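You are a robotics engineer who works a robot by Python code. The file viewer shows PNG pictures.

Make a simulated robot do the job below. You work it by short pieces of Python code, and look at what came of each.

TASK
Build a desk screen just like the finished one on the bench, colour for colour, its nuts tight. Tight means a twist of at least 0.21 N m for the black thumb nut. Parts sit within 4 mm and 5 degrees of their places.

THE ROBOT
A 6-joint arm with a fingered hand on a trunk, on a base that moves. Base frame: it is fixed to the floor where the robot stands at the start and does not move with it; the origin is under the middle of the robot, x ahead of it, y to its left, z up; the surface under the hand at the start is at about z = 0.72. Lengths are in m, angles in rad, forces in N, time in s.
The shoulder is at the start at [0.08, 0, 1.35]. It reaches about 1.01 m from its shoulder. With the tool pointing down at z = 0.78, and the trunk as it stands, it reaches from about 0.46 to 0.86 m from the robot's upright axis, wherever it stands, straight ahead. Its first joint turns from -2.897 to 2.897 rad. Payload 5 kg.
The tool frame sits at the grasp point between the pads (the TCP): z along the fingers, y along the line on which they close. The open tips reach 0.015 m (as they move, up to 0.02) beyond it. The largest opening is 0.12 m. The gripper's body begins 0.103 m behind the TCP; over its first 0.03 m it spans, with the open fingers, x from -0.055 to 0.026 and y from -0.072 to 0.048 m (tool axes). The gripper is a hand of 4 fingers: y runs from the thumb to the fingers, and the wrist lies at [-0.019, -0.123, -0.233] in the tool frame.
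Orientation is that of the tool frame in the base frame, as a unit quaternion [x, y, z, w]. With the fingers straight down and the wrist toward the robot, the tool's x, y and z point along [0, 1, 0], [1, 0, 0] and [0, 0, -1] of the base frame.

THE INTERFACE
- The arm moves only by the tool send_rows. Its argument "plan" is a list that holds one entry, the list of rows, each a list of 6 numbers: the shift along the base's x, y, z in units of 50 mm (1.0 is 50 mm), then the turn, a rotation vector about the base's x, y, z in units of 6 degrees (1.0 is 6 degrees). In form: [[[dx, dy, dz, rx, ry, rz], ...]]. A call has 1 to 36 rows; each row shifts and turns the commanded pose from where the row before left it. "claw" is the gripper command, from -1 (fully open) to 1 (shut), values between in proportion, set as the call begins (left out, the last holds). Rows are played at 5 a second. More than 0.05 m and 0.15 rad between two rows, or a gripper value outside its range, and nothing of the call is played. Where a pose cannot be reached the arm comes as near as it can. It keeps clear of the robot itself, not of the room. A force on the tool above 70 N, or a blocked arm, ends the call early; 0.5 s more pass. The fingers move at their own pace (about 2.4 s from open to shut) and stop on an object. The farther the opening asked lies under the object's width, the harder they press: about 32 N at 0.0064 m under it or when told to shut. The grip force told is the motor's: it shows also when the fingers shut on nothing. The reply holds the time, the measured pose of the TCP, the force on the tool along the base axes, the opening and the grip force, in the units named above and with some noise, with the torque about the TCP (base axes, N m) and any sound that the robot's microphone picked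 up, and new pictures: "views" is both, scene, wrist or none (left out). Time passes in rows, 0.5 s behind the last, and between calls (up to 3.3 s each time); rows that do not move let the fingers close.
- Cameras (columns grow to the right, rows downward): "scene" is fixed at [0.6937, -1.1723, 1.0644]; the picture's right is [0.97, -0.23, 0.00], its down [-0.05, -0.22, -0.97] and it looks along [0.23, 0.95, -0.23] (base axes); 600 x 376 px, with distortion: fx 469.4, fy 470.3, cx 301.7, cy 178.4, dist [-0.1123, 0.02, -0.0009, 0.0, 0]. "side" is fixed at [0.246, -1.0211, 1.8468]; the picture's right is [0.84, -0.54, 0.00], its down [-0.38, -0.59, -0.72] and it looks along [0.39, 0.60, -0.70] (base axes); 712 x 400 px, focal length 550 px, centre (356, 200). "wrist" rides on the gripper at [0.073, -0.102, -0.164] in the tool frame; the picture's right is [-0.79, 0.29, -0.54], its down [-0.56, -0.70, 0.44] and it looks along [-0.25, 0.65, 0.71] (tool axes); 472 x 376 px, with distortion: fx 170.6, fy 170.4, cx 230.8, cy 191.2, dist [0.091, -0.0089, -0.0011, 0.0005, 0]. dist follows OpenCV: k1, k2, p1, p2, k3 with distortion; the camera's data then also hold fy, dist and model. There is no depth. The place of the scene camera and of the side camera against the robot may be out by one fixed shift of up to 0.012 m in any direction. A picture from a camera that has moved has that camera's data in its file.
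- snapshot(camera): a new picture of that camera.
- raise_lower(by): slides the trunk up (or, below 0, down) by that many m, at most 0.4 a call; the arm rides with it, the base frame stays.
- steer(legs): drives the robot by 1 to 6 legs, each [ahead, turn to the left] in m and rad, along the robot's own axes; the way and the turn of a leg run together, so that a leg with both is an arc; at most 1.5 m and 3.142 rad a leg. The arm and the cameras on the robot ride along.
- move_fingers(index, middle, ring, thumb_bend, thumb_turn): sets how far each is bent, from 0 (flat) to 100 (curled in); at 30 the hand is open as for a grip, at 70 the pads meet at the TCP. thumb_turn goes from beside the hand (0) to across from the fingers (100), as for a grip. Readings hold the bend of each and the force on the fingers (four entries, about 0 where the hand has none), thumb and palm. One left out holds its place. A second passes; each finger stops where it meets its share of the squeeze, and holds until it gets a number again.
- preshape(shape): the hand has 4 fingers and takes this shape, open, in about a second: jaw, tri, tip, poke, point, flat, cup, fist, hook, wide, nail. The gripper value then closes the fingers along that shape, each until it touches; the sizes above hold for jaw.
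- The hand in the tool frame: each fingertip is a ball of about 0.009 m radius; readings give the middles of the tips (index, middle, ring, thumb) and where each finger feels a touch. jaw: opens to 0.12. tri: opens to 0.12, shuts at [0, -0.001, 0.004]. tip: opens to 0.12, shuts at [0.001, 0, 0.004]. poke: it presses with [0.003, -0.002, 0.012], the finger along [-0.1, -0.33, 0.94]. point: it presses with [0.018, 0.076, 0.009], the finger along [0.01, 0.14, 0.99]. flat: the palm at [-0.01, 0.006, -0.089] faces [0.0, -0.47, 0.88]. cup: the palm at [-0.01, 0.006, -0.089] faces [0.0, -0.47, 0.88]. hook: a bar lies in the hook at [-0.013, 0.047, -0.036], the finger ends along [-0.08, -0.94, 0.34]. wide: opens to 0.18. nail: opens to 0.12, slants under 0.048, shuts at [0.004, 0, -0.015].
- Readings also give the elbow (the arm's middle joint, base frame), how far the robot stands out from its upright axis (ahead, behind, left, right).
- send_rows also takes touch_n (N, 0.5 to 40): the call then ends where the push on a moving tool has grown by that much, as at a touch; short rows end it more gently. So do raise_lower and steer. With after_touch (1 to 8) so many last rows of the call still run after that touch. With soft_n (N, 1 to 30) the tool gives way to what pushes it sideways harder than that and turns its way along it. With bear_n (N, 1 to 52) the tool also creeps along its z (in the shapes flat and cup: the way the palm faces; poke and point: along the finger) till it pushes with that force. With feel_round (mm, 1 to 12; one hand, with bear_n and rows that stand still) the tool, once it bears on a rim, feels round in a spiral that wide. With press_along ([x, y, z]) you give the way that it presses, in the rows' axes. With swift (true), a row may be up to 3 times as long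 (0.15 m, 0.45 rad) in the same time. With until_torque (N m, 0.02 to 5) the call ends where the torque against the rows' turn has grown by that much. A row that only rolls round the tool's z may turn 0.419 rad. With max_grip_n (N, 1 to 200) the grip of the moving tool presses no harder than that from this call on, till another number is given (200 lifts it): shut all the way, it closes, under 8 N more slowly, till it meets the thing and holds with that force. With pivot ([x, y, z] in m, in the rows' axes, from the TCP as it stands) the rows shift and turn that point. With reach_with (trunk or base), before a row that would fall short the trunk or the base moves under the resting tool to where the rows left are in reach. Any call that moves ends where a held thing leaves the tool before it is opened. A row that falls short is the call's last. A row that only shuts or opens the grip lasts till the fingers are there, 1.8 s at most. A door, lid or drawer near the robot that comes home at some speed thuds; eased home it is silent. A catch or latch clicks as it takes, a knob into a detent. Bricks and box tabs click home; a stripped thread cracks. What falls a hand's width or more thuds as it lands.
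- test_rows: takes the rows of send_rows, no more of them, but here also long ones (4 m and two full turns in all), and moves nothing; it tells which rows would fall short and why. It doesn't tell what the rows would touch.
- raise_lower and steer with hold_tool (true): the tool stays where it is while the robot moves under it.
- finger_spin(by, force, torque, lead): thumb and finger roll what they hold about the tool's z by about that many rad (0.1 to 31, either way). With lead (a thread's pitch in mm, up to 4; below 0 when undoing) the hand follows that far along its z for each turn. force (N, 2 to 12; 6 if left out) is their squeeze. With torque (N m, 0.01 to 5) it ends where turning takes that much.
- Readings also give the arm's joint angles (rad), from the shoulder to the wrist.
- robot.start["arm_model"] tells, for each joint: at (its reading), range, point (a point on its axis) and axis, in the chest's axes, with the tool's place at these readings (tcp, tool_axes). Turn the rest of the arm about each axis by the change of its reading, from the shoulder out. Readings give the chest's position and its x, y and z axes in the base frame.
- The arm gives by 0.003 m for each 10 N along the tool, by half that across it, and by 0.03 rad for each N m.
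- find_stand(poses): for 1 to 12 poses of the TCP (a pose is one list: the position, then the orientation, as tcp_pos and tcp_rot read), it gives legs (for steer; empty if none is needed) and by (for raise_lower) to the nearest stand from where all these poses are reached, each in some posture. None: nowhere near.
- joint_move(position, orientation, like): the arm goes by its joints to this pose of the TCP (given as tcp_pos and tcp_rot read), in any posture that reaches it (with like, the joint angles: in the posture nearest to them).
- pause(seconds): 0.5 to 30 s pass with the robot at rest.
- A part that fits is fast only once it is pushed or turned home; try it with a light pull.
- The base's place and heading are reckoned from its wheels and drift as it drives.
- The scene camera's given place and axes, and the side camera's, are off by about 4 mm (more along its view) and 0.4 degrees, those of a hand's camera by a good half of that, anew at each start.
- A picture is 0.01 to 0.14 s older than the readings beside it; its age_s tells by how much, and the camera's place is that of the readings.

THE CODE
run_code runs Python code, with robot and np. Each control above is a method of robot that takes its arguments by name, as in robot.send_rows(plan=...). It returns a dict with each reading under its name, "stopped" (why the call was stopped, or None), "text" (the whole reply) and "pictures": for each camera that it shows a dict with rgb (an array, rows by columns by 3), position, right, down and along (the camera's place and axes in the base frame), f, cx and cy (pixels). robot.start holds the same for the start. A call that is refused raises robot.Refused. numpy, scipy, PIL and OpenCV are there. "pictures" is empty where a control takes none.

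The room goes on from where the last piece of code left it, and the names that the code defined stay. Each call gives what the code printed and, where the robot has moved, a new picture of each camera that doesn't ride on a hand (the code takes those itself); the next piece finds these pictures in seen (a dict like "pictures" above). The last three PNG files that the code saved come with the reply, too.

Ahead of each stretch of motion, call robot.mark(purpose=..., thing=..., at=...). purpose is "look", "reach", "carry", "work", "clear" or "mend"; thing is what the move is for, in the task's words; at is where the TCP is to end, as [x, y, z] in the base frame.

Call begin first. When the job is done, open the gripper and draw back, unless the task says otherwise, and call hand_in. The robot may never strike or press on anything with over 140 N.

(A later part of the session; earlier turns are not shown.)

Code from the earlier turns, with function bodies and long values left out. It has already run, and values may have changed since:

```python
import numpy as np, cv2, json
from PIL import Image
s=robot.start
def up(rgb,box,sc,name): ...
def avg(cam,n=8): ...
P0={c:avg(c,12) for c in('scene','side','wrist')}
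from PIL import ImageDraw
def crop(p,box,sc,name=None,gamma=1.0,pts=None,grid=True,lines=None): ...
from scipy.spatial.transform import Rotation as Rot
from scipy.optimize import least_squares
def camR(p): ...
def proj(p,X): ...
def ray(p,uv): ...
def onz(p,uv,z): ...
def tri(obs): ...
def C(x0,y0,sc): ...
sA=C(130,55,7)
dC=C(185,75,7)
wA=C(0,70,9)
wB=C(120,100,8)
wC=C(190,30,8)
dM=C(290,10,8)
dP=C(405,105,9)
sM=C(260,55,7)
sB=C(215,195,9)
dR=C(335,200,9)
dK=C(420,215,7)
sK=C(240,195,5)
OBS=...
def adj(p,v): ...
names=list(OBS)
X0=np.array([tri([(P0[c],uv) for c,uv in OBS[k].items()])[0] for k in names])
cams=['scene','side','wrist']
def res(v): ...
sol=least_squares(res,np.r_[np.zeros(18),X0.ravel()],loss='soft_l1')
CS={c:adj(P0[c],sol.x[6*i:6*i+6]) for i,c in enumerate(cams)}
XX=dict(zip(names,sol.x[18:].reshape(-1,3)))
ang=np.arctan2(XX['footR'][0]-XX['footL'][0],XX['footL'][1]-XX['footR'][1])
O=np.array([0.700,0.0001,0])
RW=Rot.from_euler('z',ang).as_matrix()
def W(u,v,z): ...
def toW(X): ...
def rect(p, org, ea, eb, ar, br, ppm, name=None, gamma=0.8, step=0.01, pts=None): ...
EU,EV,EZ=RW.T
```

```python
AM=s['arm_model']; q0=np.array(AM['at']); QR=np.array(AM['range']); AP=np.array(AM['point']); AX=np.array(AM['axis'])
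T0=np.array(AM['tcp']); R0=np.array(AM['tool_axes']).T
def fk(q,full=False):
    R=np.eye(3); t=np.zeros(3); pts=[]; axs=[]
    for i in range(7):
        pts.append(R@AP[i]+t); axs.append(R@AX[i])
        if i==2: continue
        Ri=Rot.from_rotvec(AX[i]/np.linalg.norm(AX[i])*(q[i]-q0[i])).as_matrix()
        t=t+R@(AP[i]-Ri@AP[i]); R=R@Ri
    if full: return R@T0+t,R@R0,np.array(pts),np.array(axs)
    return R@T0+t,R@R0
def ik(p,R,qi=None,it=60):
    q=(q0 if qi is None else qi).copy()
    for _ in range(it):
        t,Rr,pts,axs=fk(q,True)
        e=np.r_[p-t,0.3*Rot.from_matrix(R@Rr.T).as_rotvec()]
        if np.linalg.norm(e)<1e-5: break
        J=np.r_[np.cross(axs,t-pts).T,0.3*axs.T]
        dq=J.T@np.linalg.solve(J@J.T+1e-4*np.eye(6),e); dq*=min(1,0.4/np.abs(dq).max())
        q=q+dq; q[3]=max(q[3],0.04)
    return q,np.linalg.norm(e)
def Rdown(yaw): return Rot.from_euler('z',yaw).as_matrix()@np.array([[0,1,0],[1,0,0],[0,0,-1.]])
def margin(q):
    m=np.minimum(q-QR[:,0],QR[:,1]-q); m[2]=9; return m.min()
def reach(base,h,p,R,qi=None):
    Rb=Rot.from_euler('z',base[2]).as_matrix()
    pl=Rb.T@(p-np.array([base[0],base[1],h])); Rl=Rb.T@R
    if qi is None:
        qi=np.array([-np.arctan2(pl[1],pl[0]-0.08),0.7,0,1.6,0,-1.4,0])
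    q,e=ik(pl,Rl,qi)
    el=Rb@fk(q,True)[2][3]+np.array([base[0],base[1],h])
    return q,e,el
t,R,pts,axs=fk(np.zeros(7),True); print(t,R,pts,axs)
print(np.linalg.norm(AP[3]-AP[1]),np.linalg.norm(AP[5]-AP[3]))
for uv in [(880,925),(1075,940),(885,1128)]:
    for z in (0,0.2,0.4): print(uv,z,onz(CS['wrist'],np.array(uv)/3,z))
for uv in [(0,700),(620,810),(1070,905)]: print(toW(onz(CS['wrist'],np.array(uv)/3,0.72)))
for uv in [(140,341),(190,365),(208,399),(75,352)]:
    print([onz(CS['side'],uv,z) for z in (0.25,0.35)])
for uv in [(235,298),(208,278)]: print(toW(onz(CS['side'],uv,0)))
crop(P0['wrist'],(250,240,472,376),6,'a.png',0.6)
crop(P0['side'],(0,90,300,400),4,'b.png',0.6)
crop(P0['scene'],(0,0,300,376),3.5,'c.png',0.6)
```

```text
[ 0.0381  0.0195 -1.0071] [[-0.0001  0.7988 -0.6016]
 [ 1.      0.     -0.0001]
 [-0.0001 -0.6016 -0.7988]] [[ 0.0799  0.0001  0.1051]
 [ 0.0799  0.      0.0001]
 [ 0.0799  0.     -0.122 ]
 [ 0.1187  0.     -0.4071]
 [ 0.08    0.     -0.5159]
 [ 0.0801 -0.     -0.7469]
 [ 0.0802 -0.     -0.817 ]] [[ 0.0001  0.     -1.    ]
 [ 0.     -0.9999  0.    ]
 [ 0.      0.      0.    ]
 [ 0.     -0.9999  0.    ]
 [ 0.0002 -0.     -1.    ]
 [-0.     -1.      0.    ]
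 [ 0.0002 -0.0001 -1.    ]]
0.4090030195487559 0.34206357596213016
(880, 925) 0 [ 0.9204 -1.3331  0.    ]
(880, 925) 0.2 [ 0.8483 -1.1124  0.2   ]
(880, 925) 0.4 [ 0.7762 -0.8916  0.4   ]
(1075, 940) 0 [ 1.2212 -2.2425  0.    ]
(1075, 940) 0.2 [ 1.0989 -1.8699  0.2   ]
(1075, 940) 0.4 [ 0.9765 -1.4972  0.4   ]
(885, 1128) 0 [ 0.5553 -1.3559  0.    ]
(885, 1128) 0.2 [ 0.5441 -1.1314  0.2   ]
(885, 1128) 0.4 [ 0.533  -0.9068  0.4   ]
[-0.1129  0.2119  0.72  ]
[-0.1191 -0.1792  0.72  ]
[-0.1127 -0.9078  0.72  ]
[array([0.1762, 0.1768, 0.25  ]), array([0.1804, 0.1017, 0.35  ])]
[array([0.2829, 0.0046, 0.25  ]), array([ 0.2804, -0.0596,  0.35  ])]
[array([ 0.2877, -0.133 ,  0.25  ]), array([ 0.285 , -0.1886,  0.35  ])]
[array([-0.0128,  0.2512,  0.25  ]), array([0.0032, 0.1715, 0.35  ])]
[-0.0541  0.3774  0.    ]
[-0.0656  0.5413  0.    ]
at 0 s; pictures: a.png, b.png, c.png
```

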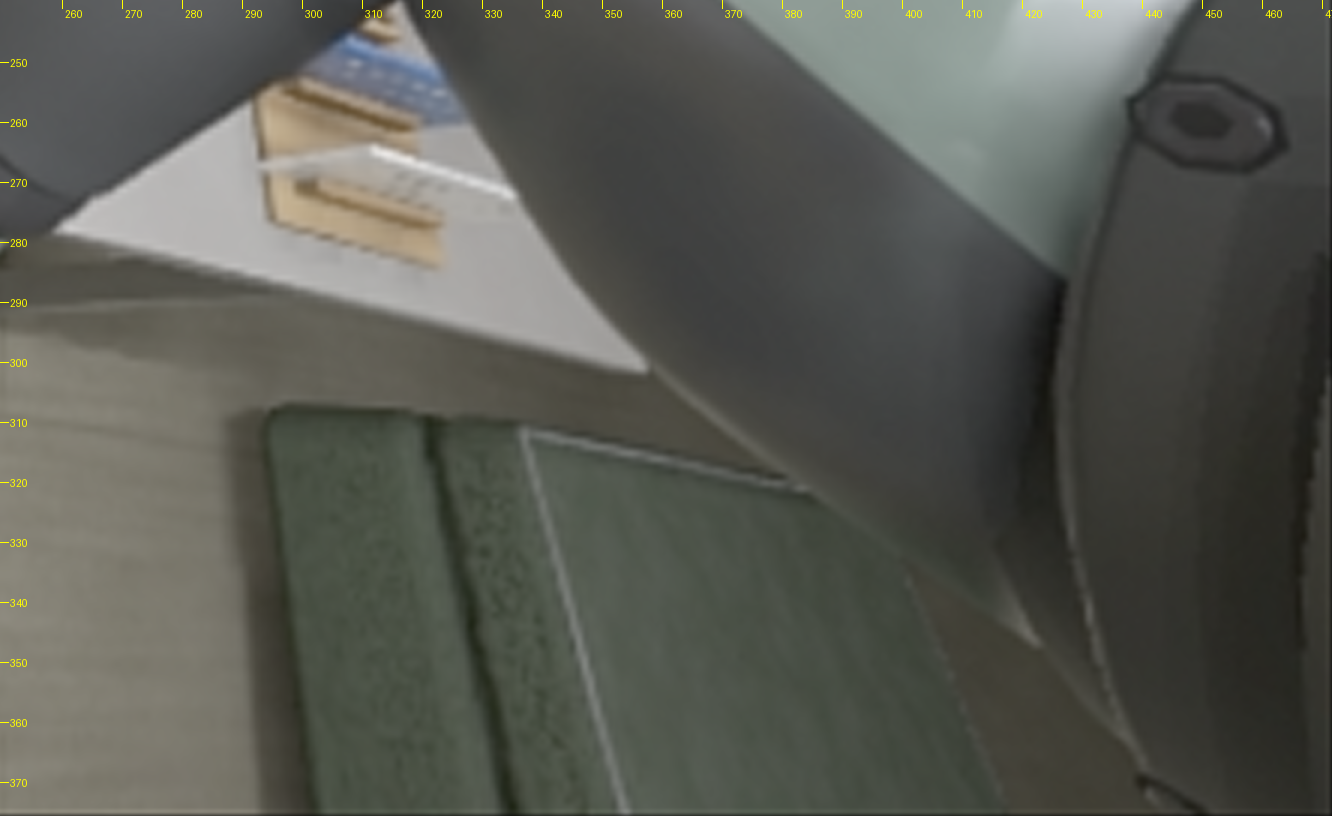

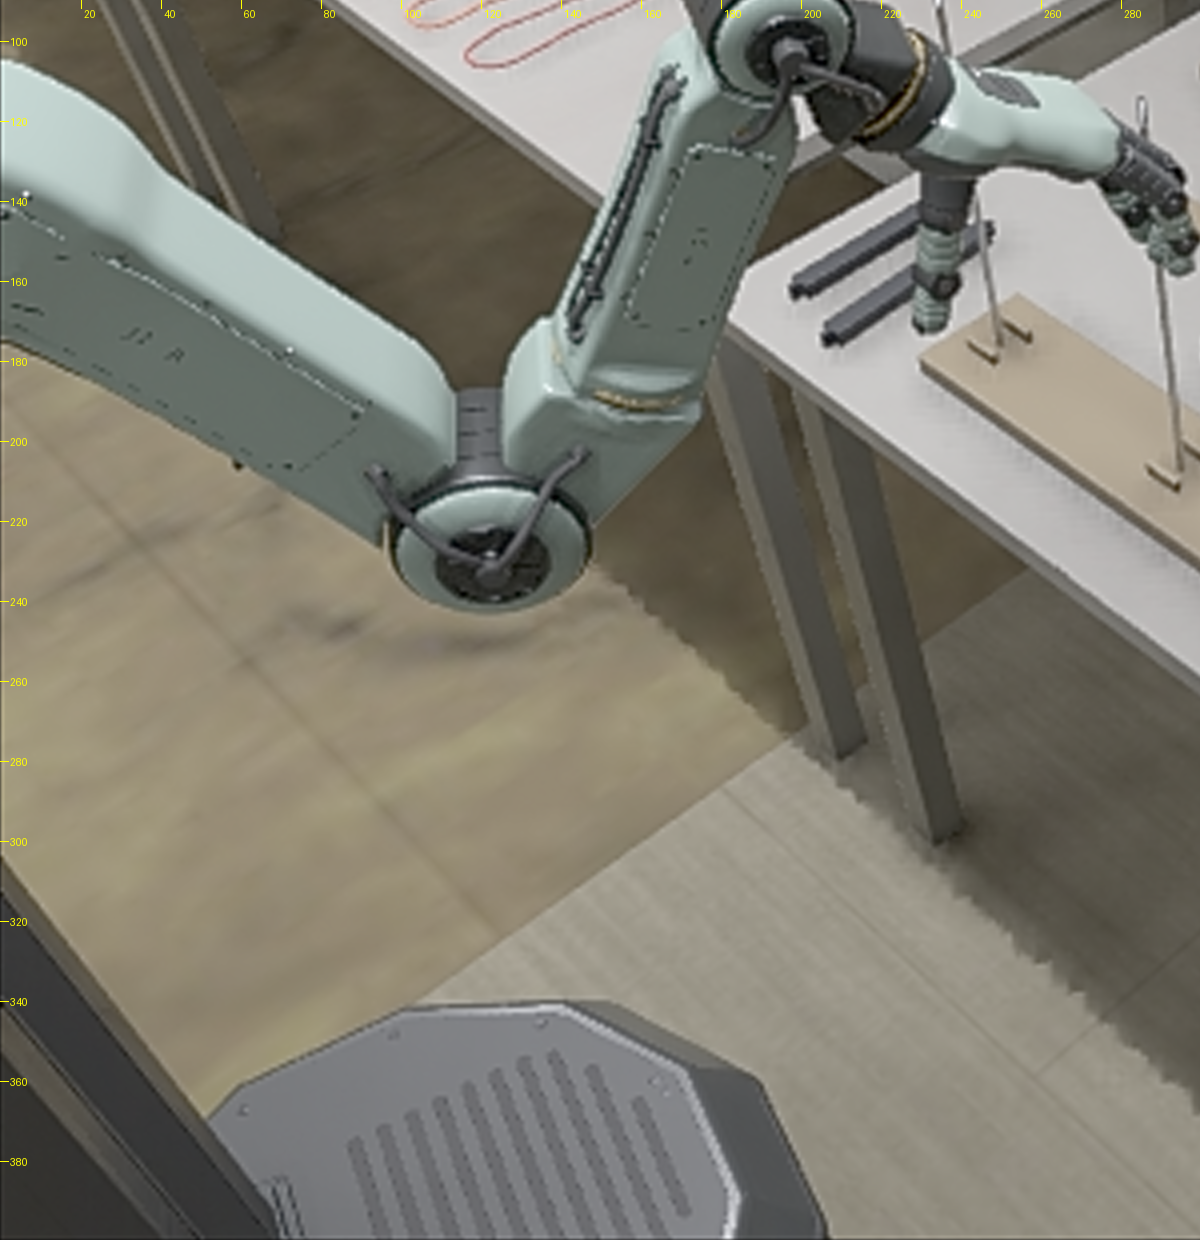

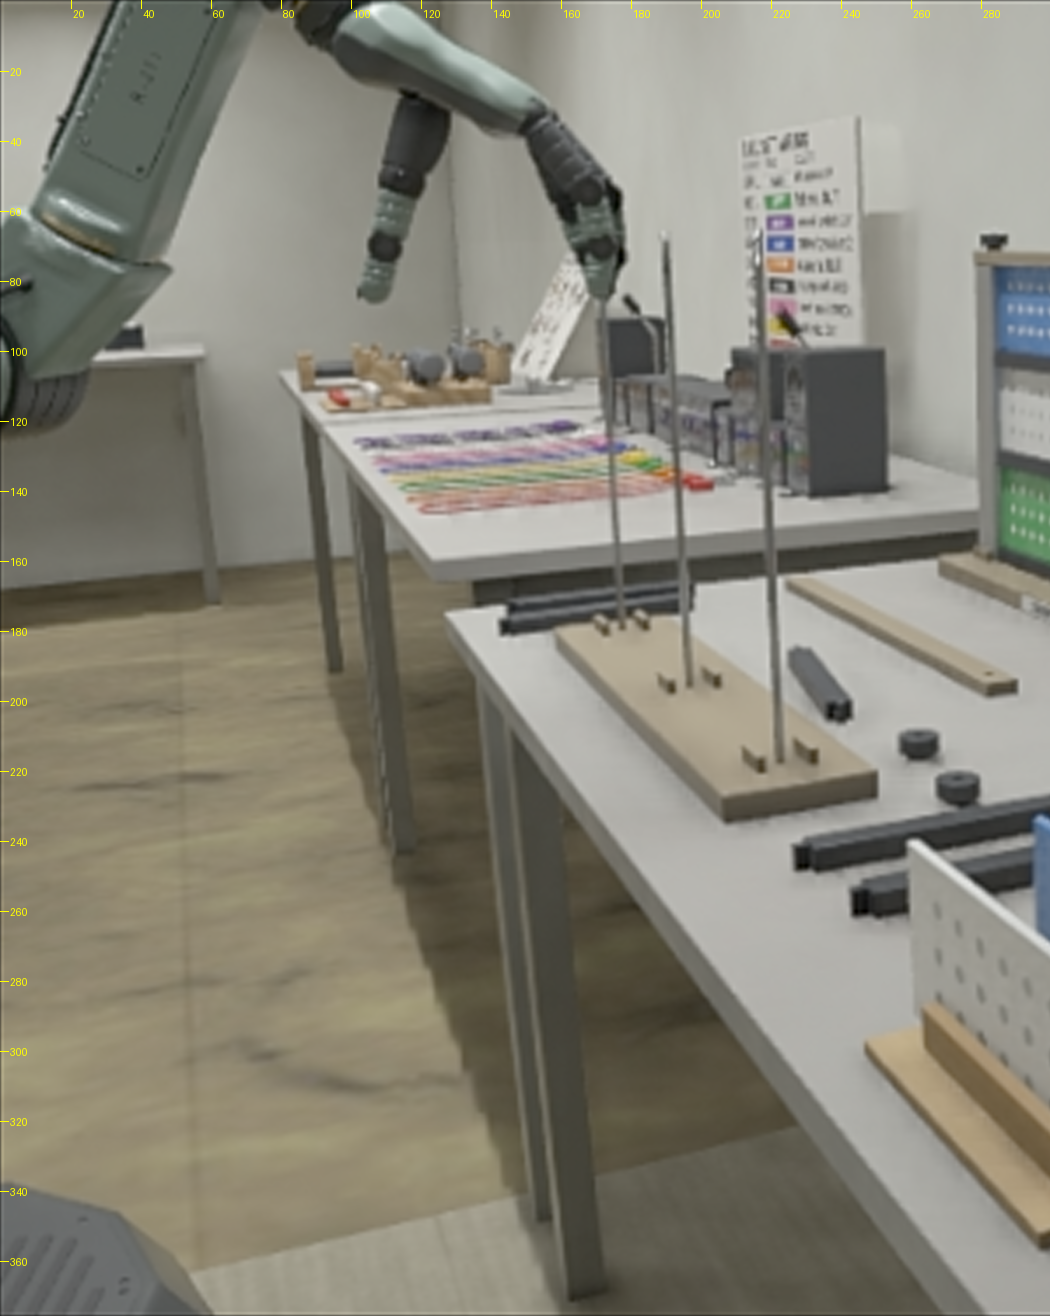

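```python
WR=R0.T@(AP[5]-T0); print(WR)
FL=R0.T@AX[6]; print(FL)
L1,L2=0.4090,0.3421; a1=np.arctan2(0.0388,0.4071); a2=np.arctan2(0.0387,0.3398)
def aik(sh,p,R):
    # sh: shoulder (world). returns q2,q4,|q6|,elbow
    w=p+R@WR; d=w-sh; r=np.hypot(d[0],d[1]); D=np.linalg.norm(d)
    if D>L1+L2-0.004: return None
    g=np.arccos(np.clip((L1*L1+L2*L2-D*D)/(2*L1*L2),-1,1)); q4=np.pi-g+a1+a2
    al=np.arccos(np.clip((L1*L1+D*D-L2*L2)/(2*L1*D),-1,1)); ph=np.arctan2(r,-d[2])
    q2=ph-al-a1; hd=np.array([d[0],d[1],0])/r
    el=sh+L1*(np.sin(ph-al)*hd-np.cos(ph-al)*np.array([0,0,1]))
    fa=np.sin(q2+q4)*hd-np.cos(q2+q4)*np.array([0,0,1])
    q6=np.arccos(np.clip(fa@(R@FL),-1,1))
    return q2,q4,q6,el
print(aik(np.array([0.08,0,1.3507]),np.array(s['tcp_pos']),Rdown(0)))
def ok(sh,p,R):
    a=aik(sh,p,R)
    if a is None: return False
    q2,q4,q6,el=a; e=toW(el)
    if not(-1.1<q2<2.1 and q4<2.52 and 0.25<q6<1.97): return False
    if e[0]>-0.20 and e[2]<0.82: return False
    if e[0]>-0.12 and e[2]<1.15 : return False
    return True
D=np.pi/2
POSES={'P1':(0.288,-0.2555,0.99,0),'P3':(0.289,-0.415,0.99,0),'P3up':(0.289,-0.415,1.06,0),'Rup':(0,-0.2,1.335,0),'Mup':(0,0,1.335,0),'Lup':(0,0.2,1.335,0),'Rdn':(0,-0.2,1.0,0),'Ldn':(0,0.2,1.0,0),
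'bayRhi':(0,-0.1,1.16,0),'bayRlo':(0,-0.1,0.745,0),'bayLlo':(0,0.1,0.745,0),'W':(0.31,-0.616,0.79,0),'Wup':(0.31,-0.616,0.88,0),'w':(-0.05,-0.616,0.79,0),'rL+':(0.01,0.375,0.73,D),'rR-':(0.05,-0.33,0.73,-D),'rR+':(0.05,-0.33,0.73,D),'bar':(0.216,0.152,0.73,0)}
HS=np.arange(0.9,1.561,0.02)
def hr(su,sv,k):
    u,v,z,y=POSES[k]; g=[h for h in HS if ok(W(su,sv,h),W(u,v,z),Rdown(ang+y))]
    return (round(g[0],2),round(g[-1],2)) if g else None
for su in(-0.42,-0.46,-0.5,-0.54,-0.58):
  for sv in(-0.5,-0.45,-0.4,-0.35,-0.3,-0.2,-0.1):
    r={k:hr(su,sv,k) for k in POSES}
    print(su,sv,'miss',[k for k in r if r[k] is None])
```

```text
[-0.0195 -0.123  -0.233 ]
[-0.      0.6018  0.7987]
(np.float64(0.40553683940096463), np.float64(2.213084103513896), np.float64(1.984466080496348), array([ 0.2693, -0.0518,  0.9919]))
-0.42 -0.5 miss ['Rup', 'Mup', 'rL+', 'bar']
-0.42 -0.45 miss ['Rup', 'Mup', 'rL+', 'bar']
-0.42 -0.4 miss ['Rup', 'Mup', 'rL+']
-0.42 -0.35 miss ['Rup', 'Mup', 'rL+']
-0.42 -0.3 miss ['Rup', 'Mup', 'Lup', 'W']
-0.42 -0.2 miss ['Rup', 'Mup', 'Lup', 'W', 'Wup']
-0.42 -0.1 miss ['Rup', 'Mup', 'Lup', 'W', 'Wup']
-0.46 -0.5 miss ['Rup', 'Mup', 'Lup', 'Ldn', 'rL+', 'bar']
-0.46 -0.45 miss ['Rup', 'Mup', 'rL+', 'bar']
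-0.46 -0.4 miss ['Rup', 'Mup', 'rL+', 'bar']
-0.46 -0.35 miss ['Rup', 'Mup', 'rL+']
-0.46 -0.3 miss ['Rup', 'Mup', 'Lup', 'W', 'Wup']
-0.46 -0.2 miss ['Rup', 'Mup', 'Lup', 'W', 'Wup']
-0.46 -0.1 miss ['Rup', 'Mup', 'Lup', 'W', 'Wup']
-0.5 -0.5 miss ['Rup', 'Lup', 'Ldn', 'rL+', 'bar']
-0.5 -0.45 miss ['Rup', 'rL+', 'bar']
-0.5 -0.4 miss ['Rup', 'Mup', 'rL+', 'bar']
-0.5 -0.35 miss ['Rup', 'Mup', 'rL+', 'bar']
-0.5 -0.3 miss ['Rup', 'Mup', 'W', 'Wup', 'rL+']
-0.5 -0.2 miss ['Rup', 'Mup', 'Lup', 'W', 'Wup']
-0.5 -0.1 miss ['Rup', 'Mup', 'Lup', 'W', 'Wup']
-0.54 -0.5 miss ['Rup', 'Lup', 'Ldn', 'rL+', 'bar']
-0.54 -0.45 miss ['Rup', 'Lup', 'Ldn', 'W', 'Wup', 'rL+', 'bar']
-0.54 -0.4 miss ['Rup', 'W', 'Wup', 'rL+', 'bar']
-0.54 -0.35 miss ['Rup', 'Mup', 'W', 'Wup', 'rL+', 'bar']
-0.54 -0.3 miss ['Rup', 'Mup', 'W', 'Wup', 'rL+', 'bar']
-0.54 -0.2 miss ['Rup', 'Mup', 'W', 'Wup']
-0.54 -0.1 miss ['P3', 'P3up', 'Rup', 'Mup', 'Lup', 'W', 'Wup']
-0.58 -0.5 miss ['P1', 'P3', 'P3up', 'Rup', 'Lup', 'Ldn', 'W', 'Wup', 'rL+', 'bar']
-0.58 -0.45 miss ['P1', 'Rup', 'Lup', 'Ldn', 'W', 'Wup', 'rL+', 'bar']
-0.58 -0.4 miss ['P1', 'Rup', 'W', 'Wup', 'rL+', 'bar']
-0.58 -0.35 miss ['P1', 'P3', 'P3up', 'Rup', 'W', 'Wup', 'rL+', 'bar']
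-0.58 -0.3 miss ['P3', 'P3up', 'Rup', 'Mup', 'W', 'Wup', 'rL+', 'bar']
-0.58 -0.2 miss ['P1', 'P3', 'P3up', 'Rup', 'Mup', 'W', 'Wup', 'rL+', 'bar']
-0.58 -0.1 miss ['P1', 'P3', 'P3up', 'Rup', 'Mup', 'Lup', 'W', 'Wup']
at 0 s; pictures: none, as the robot has not moved
```

```python
from scipy import ndimage as ndi
def toWcam(p,Oo=None,Rr=None):
    Oo=O if Oo is None else Oo; Rr=RW if Rr is None else Rr
    q=dict(p); q['position']=(p['position']-Oo)@Rr; R=camR(p)@Rr; q['right'],q['down'],q['along']=R; return q
CW={c:toWcam(CS[c]) for c in cams}
def lin(a): return (np.asarray(a,np.float32)/255)
def find_dot(p,X,e1,e2,col,r=0.0035,srch=1.5):
    # matched filter in the panel's plane
    ch={'w':None,'b':0,'o':2,'g':2}[col]
    key='_ch%s'%ch
    if key not in p or p.get('_id'+key) is not p['rgb']:
        a=lin(p['rgb']); p[key]=(-a.mean(2) if ch is None else a[:,:,ch]); p['_id'+key]=p['rgb']
    im=p[key]; c=proj(p,[X,X+0.001*e1,X+0.001*e2]); J=(c[1:]-c[0]).T/0.001; c=c[0]
    H,Wd=im.shape
    if not(6<c[0]<Wd-7 and 6<c[1]<H-7): return None
    S=J@J.T*(r/2)**2+np.eye(2)*0.45
    R=int(np.ceil(np.abs(J).sum(1).max()*0.011))+2
    x0,y0=int(round(c[0])),int(round(c[1]))
    xs,ys=np.meshgrid(np.arange(max(0,x0-R),min(Wd,x0+R+1)),np.arange(max(0,y0-R),min(H,y0+R+1)))
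    d=np.c_[xs.ravel()-c[0],ys.ravel()-c[1]]; pl=d@np.linalg.inv(J).T
    m=np.linalg.norm(pl,axis=1)<0.0105
    if m.sum()<10: return None
    d=d[m]; val=im[ys.ravel()[m],xs.ravel()[m]]; Si=np.linalg.inv(S)
    def f(x,ret=False):
        dd=d-x; g=np.exp(-0.5*np.einsum('ij,jk,ik->i',dd,Si,dd)); A=np.c_[g,np.ones(len(g))]
        co=np.linalg.lstsq(A,val,rcond=None)[0]; rr=A@co-val
        return (co,rr) if ret else rr
    sx=least_squares(f,np.zeros(2),max_nfev=15).x; co,rr=f(sx,True)
    if np.abs(sx).max()>srch or co[0]<0.06 or rr.std()>0.16*co[0]: return None
    return c+sx
SAMP=[(0,'g'),(1,'w'),(2,'b')],[(0,'b'),(1,'o'),(2,'w')]
RACK=[(0,'w'),(1,'b'),(3,'o'),(4,'g'),(5,'b'),(6,'w')]
def dotsS(m):
    out=[]; Rz=Rot.from_euler('z',m[3]).as_matrix()
    for bi,bay in enumerate(SAMP):
        for k,col in bay:
            for i in range(7):
                for j in range(3):
                    out.append((m[:3]+Rz@np.array([0,(0.1 if bi==0 else -0.1)+0.02*(3-i),m[4]*k+0.02*j]),col))
    return out
def dotsK(m):
    out=[]
    for n,(k,col) in enumerate(RACK):
        for i in range(7):
            for j in range(2):
                out.append((np.array([m[0]+0.06*k+m[3]*0.02*(3-i),m[1]+0.02*(3-i)+m[4]*k,m[2]-0.02*j]),col))
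    return out
mS=np.array([0.4074,0.1223,0.7726,0,0.096]); mK=np.array([-0.0524,-0.6156,0.7853,0,0])
ev,ez,eu=np.array([0,1.,0]),np.array([0,0,1.]),np.array([1.,0,0])
def detect_all(p,withK=True):
    ds=dotsS(mS)+(dotsK(mK) if withK else []); o=[]
    for i,(X,col) in enumerate(ds):
        if (X-p['position'])@p['along']<0.05: continue
        r=find_dot(p,X,ev,ez,col)
        if r is not None: o.append((i,r))
    return o
DET={c:detect_all(CW[c]) for c in cams}
allX=np.array([x for x,_ in dotsS(mS)+dotsK(mK)])
for c in cams:
    ii=np.array([i for i,_ in DET[c]]); uv=np.array([r for _,r in DET[c]]); e=uv-proj(CW[c],allX[ii])
    print(c,len(ii),e[ii<126].mean(0),e[ii<126].std(0),(ii>=126).sum(),e[ii>=126].mean(0) if (ii>=126).any() else '')
crop(CW['wrist'],(70,0,260,135),7,'a.png',pts=[r for _,r in DET['wrist']])
crop(CW['scene'],(270,60,530,330),4,'b.png',pts=[r for _,r in DET['scene']])
```

```text
scene 150 [-0.5222 -0.2653] [0.1532 0.1623] 61 [-0.0035  0.157 ]
side 196 [0.0697 0.2231] [0.1456 0.1582] 84 [0.1173 0.2097]
wrist 93 [-0.1167 -0.0015] [0.0931 0.1846] 0
at 0 s; pictures: a.png, b.png
```

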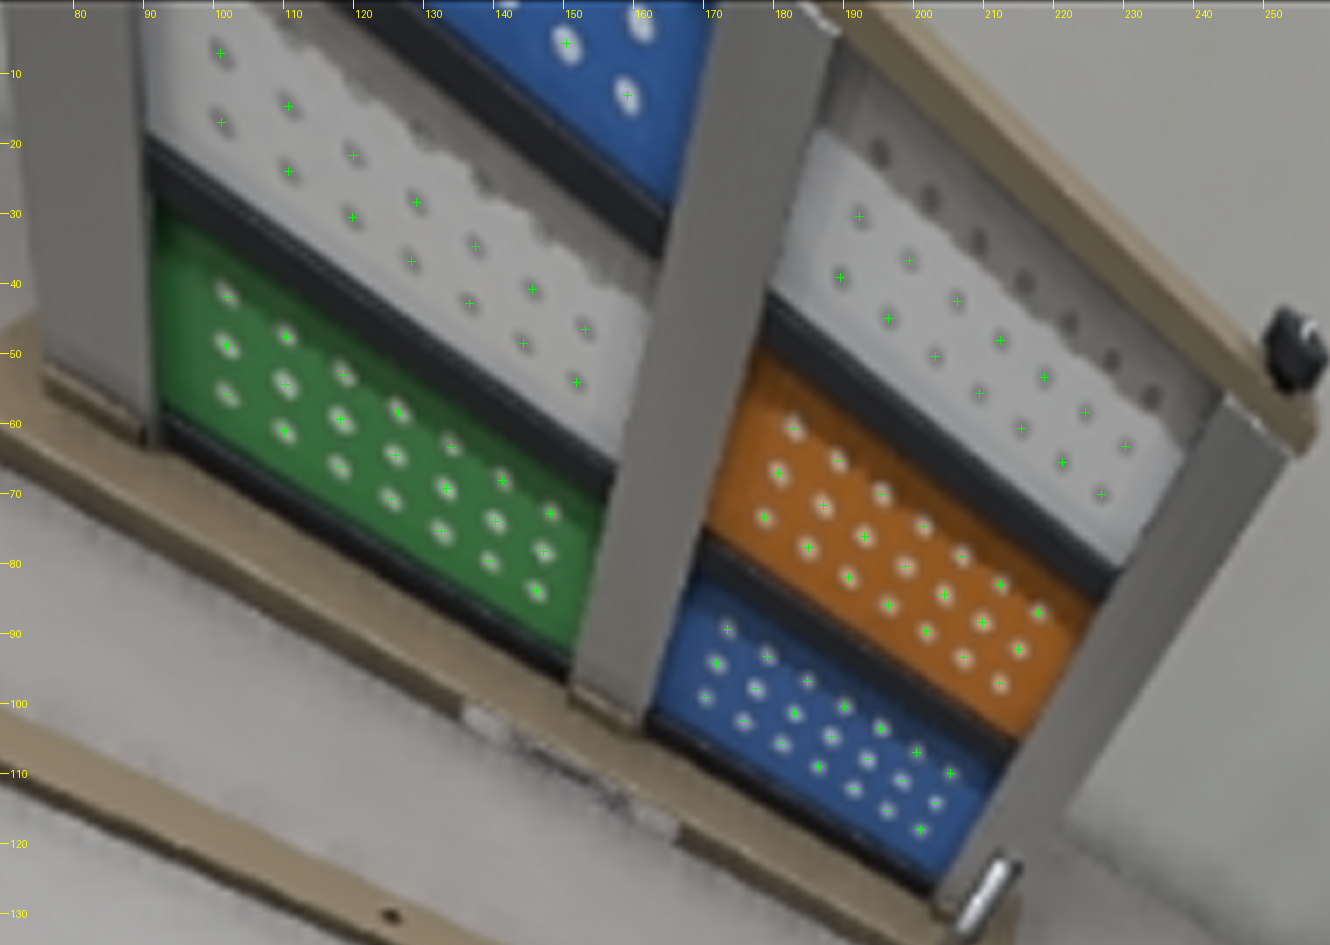

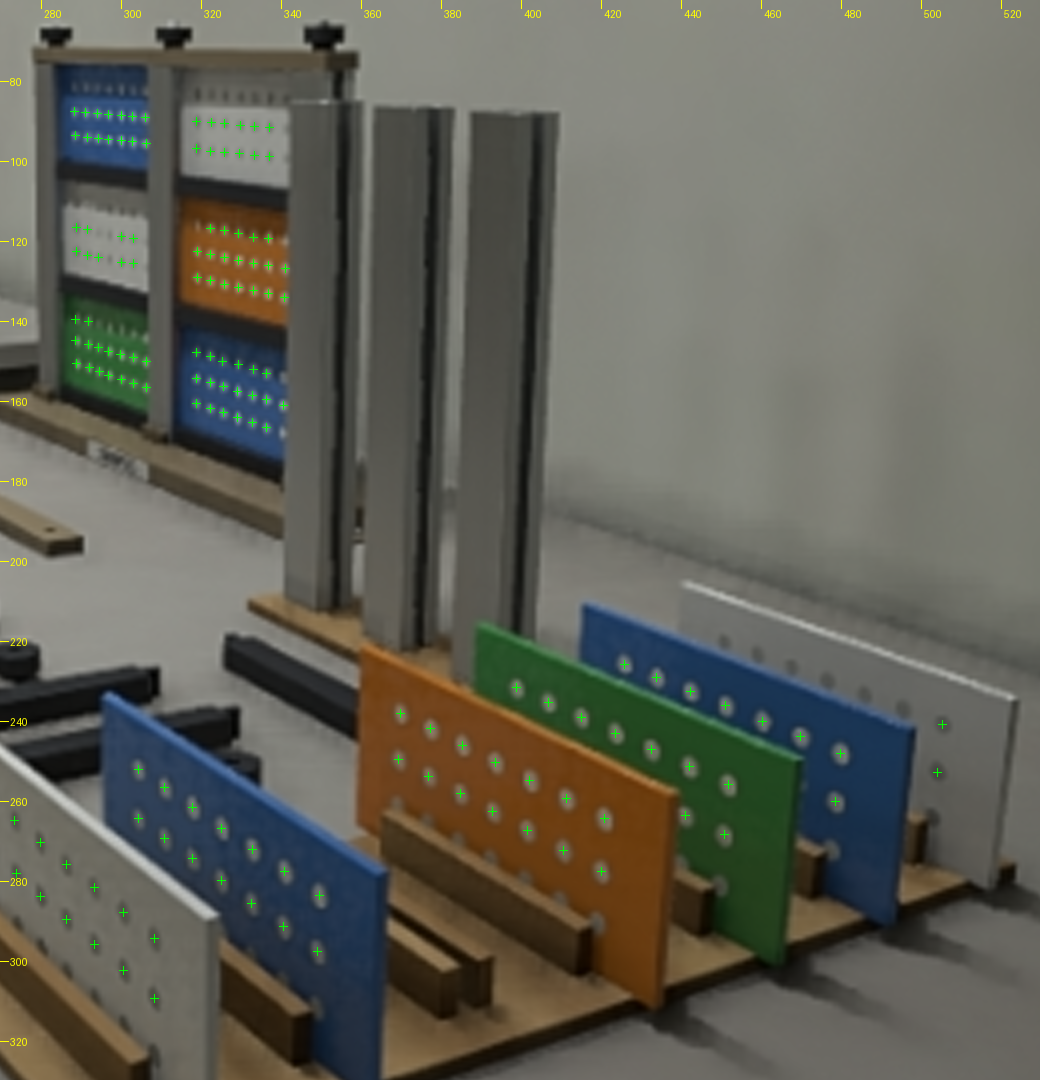

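```python
def prof(p,A,B,rng=3.0,st=0.1):
    ab=proj(p,[A,B]); n=max(3,int(np.linalg.norm(ab[1]-ab[0])*2))
    ts=np.linspace(0,1,n)[:,None]; c=proj(p,np.asarray(A)*(1-ts)+np.asarray(B)*ts)
    t=(ab[1]-ab[0]); t/=np.linalg.norm(t); nn=np.array([-t[1],t[0]])
    o=np.arange(-rng,rng+1e-6,st); g=c[:,None,:]+o[None,:,None]*nn
    H,Wd=p['rgb'].shape[:2]
    if g[...,0].min()<2 or g[...,1].min()<2 or g[...,0].max()>Wd-3 or g[...,1].max()>H-3: return None
    if p.get('_spid') is not p['rgb']:
        p['_sp']=[ndi.spline_filter(np.asarray(p['rgb'][...,k],float)) for k in range(3)]; p['_spid']=p['rgb']
    v=np.stack([ndi.map_coordinates(p['_sp'][k],[g[...,1],g[...,0]],prefilter=False) for k in range(3)],-1).mean(0)
    return o,v,proj(p,(np.asarray(A)+np.asarray(B))/2)[0],nn
def edge(p,A,B,rng=1.5,thr=8):
    if ((np.array([A,B])-p['position'])@p['along']).min()<0.03: return None
    r=prof(p,A,B,rng+1.0)
    if r is None: return None
    o,v,c,nn=r; g=np.linalg.norm(ndi.gaussian_filter1d(v,3,axis=0,order=1,mode='nearest'),axis=1)/0.1/np.sqrt(3)
    pk=[i for i in range(1,len(o)-1) if g[i]>=g[i-1] and g[i]>g[i+1] and abs(o[i])<=rng and g[i]>thr]
    if not pk: return None
    i=max(pk,key=lambda i:g[i]*np.exp(-0.5*(o[i]/rng)**2))
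    d=o[i]+0.05*(g[i-1]-g[i+1])/(g[i-1]-2*g[i]+g[i+1])
    return c+d*nn,nn,g[i]
def eres(p,A,B,m):
    c=proj(p,[A,(np.asarray(A)+np.asarray(B))/2,B]); t=c[2]-c[0]; t/=np.linalg.norm(t)
    return (c[1]-m[0])@np.array([-t[1],t[0]])
def segs(A,B,n,a=0.08,b=0.92):
    t=np.linspace(a,b,n+1); return [(A+(B-A)*t[i],A+(B-A)*t[i+1]) for i in range(n)]
def box_edges(c,R,h,campos,sil=False):
    # visible edges of a box: centre c, axes R (columns), half sizes h
    out=[]; l=R.T@(campos-c)
    for a in range(3):
        b,d=[i for i in range(3) if i!=a]
        for sb in(-1,1):
            for sd in(-1,1):
                f1=sb*l[b]>h[b]; f2=sd*l[d]>h[d]
                if (f1!=f2) or (f1 and f2 and not sil): out.append((a,sb,sd))
    return out
def box_edge(c,R,h,e):
    a,sb,sd=e; b,d=[i for i in range(3) if i!=a]
    m=c+R[:,b]*sb*h[b]+R[:,d]*sd*h[d]; return m-R[:,a]*h[a],m+R[:,a]*h[a]
def rod_edge(u,v,r,campos,sg,z0,z1):
    d=np.array([u,v,0])-campos; d[2]=0; d/=np.linalg.norm(d); n=np.array([-d[1],d[0],0])*sg*r
    return np.array([u,v,z0])+n,np.array([u,v,z1])+n
I3=np.eye(3)
par0=dict(zt=0.719,hb=0.018,bu=0.05,bv=0.24,rr=0.003,pu=0.013,pv=0.018,p1u=0.288,p1v=-0.2555,p2u=0.289,p2v=-0.3355,p3u=0.289,p3v=-0.415,zp=1.014,
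  su=0.4074,sv=0.1223,sz=0.7726,sy=0,sp=0.096,ku=-0.0524,kv=-0.6156,kz=0.7853,ky=0)
PK=list(par0)
def model_edges(P,c,cp):
    E=[]
    cb=np.array([0,0,P['zt']+P['hb']/2]); hb=np.array([P['bu'],P['bv'],P['hb']/2])
    for e in box_edges(cb,I3,hb,CW[c]['position']):
        if e[0]<2: E+=segs(*box_edge(cb,I3,hb,e),8 if e[0]==1 else 2)
    for v in(0.2,0,-0.2):
        for sg in(-1,1): E+=segs(*rod_edge(0,v,P['rr'],cp,sg,0.75,1.03),8,0,1)
    for k in'123':
        cc=np.array([P['p%su'%k],P['p%sv'%k],P['zp']-0.145]); h=np.array([P['pu'],P['pv'],0.145])
        for e in box_edges(cc,I3,h,CW[c]['position']):
            if e[0]==2: E+=segs(*box_edge(cc,I3,h,e),5)
    return np.array(E)
def eres_v(p,E,M):
    a=proj(p,E[:,0]);b=proj(p,E[:,1]);m=proj(p,E.mean(1)); t=b-a; t/=np.linalg.norm(t,axis=1)[:,None]
    return (m-M)[:,0]*-t[:,1]+(m-M)[:,1]*t[:,0]
par=dict(par0); CW1=dict(CW); CN={c:toWcam(P0[c]) for c in cams}
xv=np.r_[np.zeros(18),[par[k] for k in PK],0,0,0]
for it in range(3):
    EM={}
    for c in cams:
        E=model_edges(par,c,CW1[c]['position']); ms=[edge(CW1[c],a,b,rng=1.2 if it==0 else 0.8) for a,b in E]
        EM[c]=(np.array([i for i,m in enumerate(ms) if m]),np.array([m[0] for m in ms if m]))
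    def res2(x,det=False):
        P=dict(zip(PK,x[18:])); r=[]; D_={}
        X=np.array([a for a,_ in dotsS(np.array([P['su'],P['sv'],P['sz'],P['sy'],P['sp']]))+dotsK(np.array([P['ku'],P['kv'],P['kz'],P['ky'],0]))])
        for i,c in enumerate(cams):
            p=adj(CW[c],x[6*i:6*i+6]); ii=np.array([i for i,_ in DET[c]]); uv=np.array([q for _,q in DET[c]])
            d=(proj(p,X[ii])-uv).ravel(); e=eres_v(p,model_edges(P,c,p['position'])[EM[c][0]],EM[c][1])
            r+=[d/0.2,e/0.15]; D_[c]=(d.std(),np.median(np.abs(e)),len(e))
            r+=[x[6*i:6*i+3]/0.01,x[6*i+3:6*i+6]/0.01]
        r+=[[(P['zt']-0.7195)/0.0002,(P['zp']-1.014)/0.001]]
        return D_ if det else np.concatenate(r)
    xv=least_squares(res2,xv,loss='cauchy',x_scale=0.001,max_nfev=25).x
    par=dict(zip(PK,xv[18:])); CW1={c:adj(CW[c],xv[6*i:6*i+6]) for i,c in enumerate(cams)}
    print(res2(xv,True))
print({k:round(v,4) for k,v in par.items()}); print(xv[:18].reshape(3,6))
for c in cams:
    print(c,CW1[c]['position']-CN[c]['position'],Rot.from_matrix(camR(CW1[c]).T@camR(CN[c])).as_rotvec())
```

```text
{'scene': (np.float64(0.1294849743324858), np.float64(0.09231513244602696), 107), 'side': (np.float64(0.08116754930073185), np.float64(0.08512931091278607), 110), 'wrist': (np.float64(0.12065527424748447), np.float64(0.05598423497105756), 78)}
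{'scene': (np.float64(0.1293386983572725), np.float64(0.09361058670766144), 104), 'side': (np.float64(0.08119742231661338), np.float64(0.06888374583136445), 105), 'wrist': (np.float64(0.12043008548721655), np.float64(0.05686156052485554), 75)}
{'scene': (np.float64(0.129331968474513), np.float64(0.09418851739654471), 104), 'side': (np.float64(0.08119971529347794), np.float64(0.07025537655933144), 106), 'wrist': (np.float64(0.12039487388748887), np.float64(0.05443048804153342), 74)}
{'zt': np.float64(0.7195), 'hb': np.float64(0.0169), 'bu': np.float64(0.0497), 'bv': np.float64(0.2397), 'rr': np.float64(0.0028), 'pu': np.float64(0.0125), 'pv': np.float64(0.0177), 'p1u': np.float64(0.2895), 'p1v': np.float64(-0.2573), 'p2u': np.float64(0.289), 'p2v': np.float64(-0.3375), 'p3u': np.float64(0.2891), 'p3v': np.float64(-0.4175), 'zp': np.float64(1.014), 'su': np.float64(0.4065), 'sv': np.float64(0.1228), 'sz': np.float64(0.7732), 'sy': np.float64(0.0002), 'sp': np.float64(0.0963), 'ku': np.float64(-0.054), 'kv': np.float64(-0.618), 'kz': np.float64(0.7862), 'ky': np.float64(-0.0003)}
[[-0.0009 -0.0005  0.0004 -0.0003 -0.0001 -0.0007]
 [-0.0011 -0.009  -0.0022  0.0043 -0.0012  0.0033]
 [-0.0017  0.0007 -0.0008 -0.0005 -0.0028 -0.0005]]
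scene [ 0.0019  0.0018 -0.01  ] [-0.0026  0.0067 -0.0013]
side [-0.0034 -0.0092 -0.0016] [ 0.0018 -0.0002  0.0016]
wrist [-0.0018  0.0006 -0.0004] [-0.0024 -0.0011  0.0003]
at 0 s; pictures: none, as the robot has not moved
```

```python
CW=CW1
mS=np.array([par['su'],par['sv'],par['sz'],0,par['sp']]); mK=np.array([par['ku'],par['kv'],par['kz'],0,0])
def Rz(a): return Rot.from_euler('z',a).as_matrix()
def fit_generic(x0,edges_fn,pics,prior,rngs=(1.8,1.2,0.8),thr=8,verbose=True):
    x=np.array(x0,float); x0=x.copy()
    for rng in rngs:
        xs=x.copy(); MM=[]
        for p in pics:
            E=edges_fn(x,p,xs); ms=[edge(p,a,b,rng,thr) for a,b in E]
            MM.append((np.array([i for i,m in enumerate(ms) if m],int),np.array([m[0] for m in ms if m])))
        def f(x):
            r=[eres_v(p,edges_fn(x,p,xs)[i],M)/0.2 for p,(i,M) in zip(pics,MM) if len(i)]
            return np.concatenate(r+[(x-x0)/np.array(prior)])
        so=least_squares(f,x,loss='cauchy',x_scale=0.001); x=so.x
    sd=np.sqrt(np.diag(np.linalg.pinv(so.jac.T@so.jac)))
    if verbose: print('n',[len(i) for i,_ in MM],'med res px',round(np.median(np.abs(so.fun[:-len(x)]))*0.2,2),'x',x,'sd',sd)
    return x
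def rail_edges(x,p,xs):
    # u,v,yaw,w,h,Lbody ; long axis = local y
    def mk(x): return np.array([x[0],x[1],0.7195+x[4]/2]),Rz(x[2]),np.array([x[3]/2,x[5]/2,x[4]/2])
    E=[]
    for e in box_edges(*mk(xs),p['position'],sil=True):
        if e[0]==1: E+=segs(*box_edge(*mk(x),e),6,0.05,0.95)
    return np.array(E)
RAIL0={'mid':(0.097,0.003,np.radians(-9.5)),'r1':(0.051,-0.329,D),'r2':(0.056,-0.399,D),'far':(0.200,-0.392,0),'l1':(0.009,0.314,D+0.04),'l2':(0.025,0.374,D+0.02)}
def boxlines(p,c,R,h,allv=False):
    L=[]
    for e in box_edges(c,R,h,p['position']):
        a,b=box_edge(c,R,h,e); L.append([tuple(q) for q in proj(p,np.linspace(a,b,6))])
    return L
rect(CW['side'],[0,0,0.7355],-ev,eu,(0.14,0.52),(-0.06,0.23),3800,'a.png',step=0.02)
rect(CW['side'],[0,0,0.7355],-ev,eu,(-0.42,0.11),(-0.10,0.14),2800,'b.png',step=0.02)
rect(CW['wrist'],[0,0,0.7355],-ev,eu,(-0.42,0.31),(0.0,0.26),2100,'c.png',step=0.02)
```

```text
at 0 s; pictures: a.png, b.png, c.png
```

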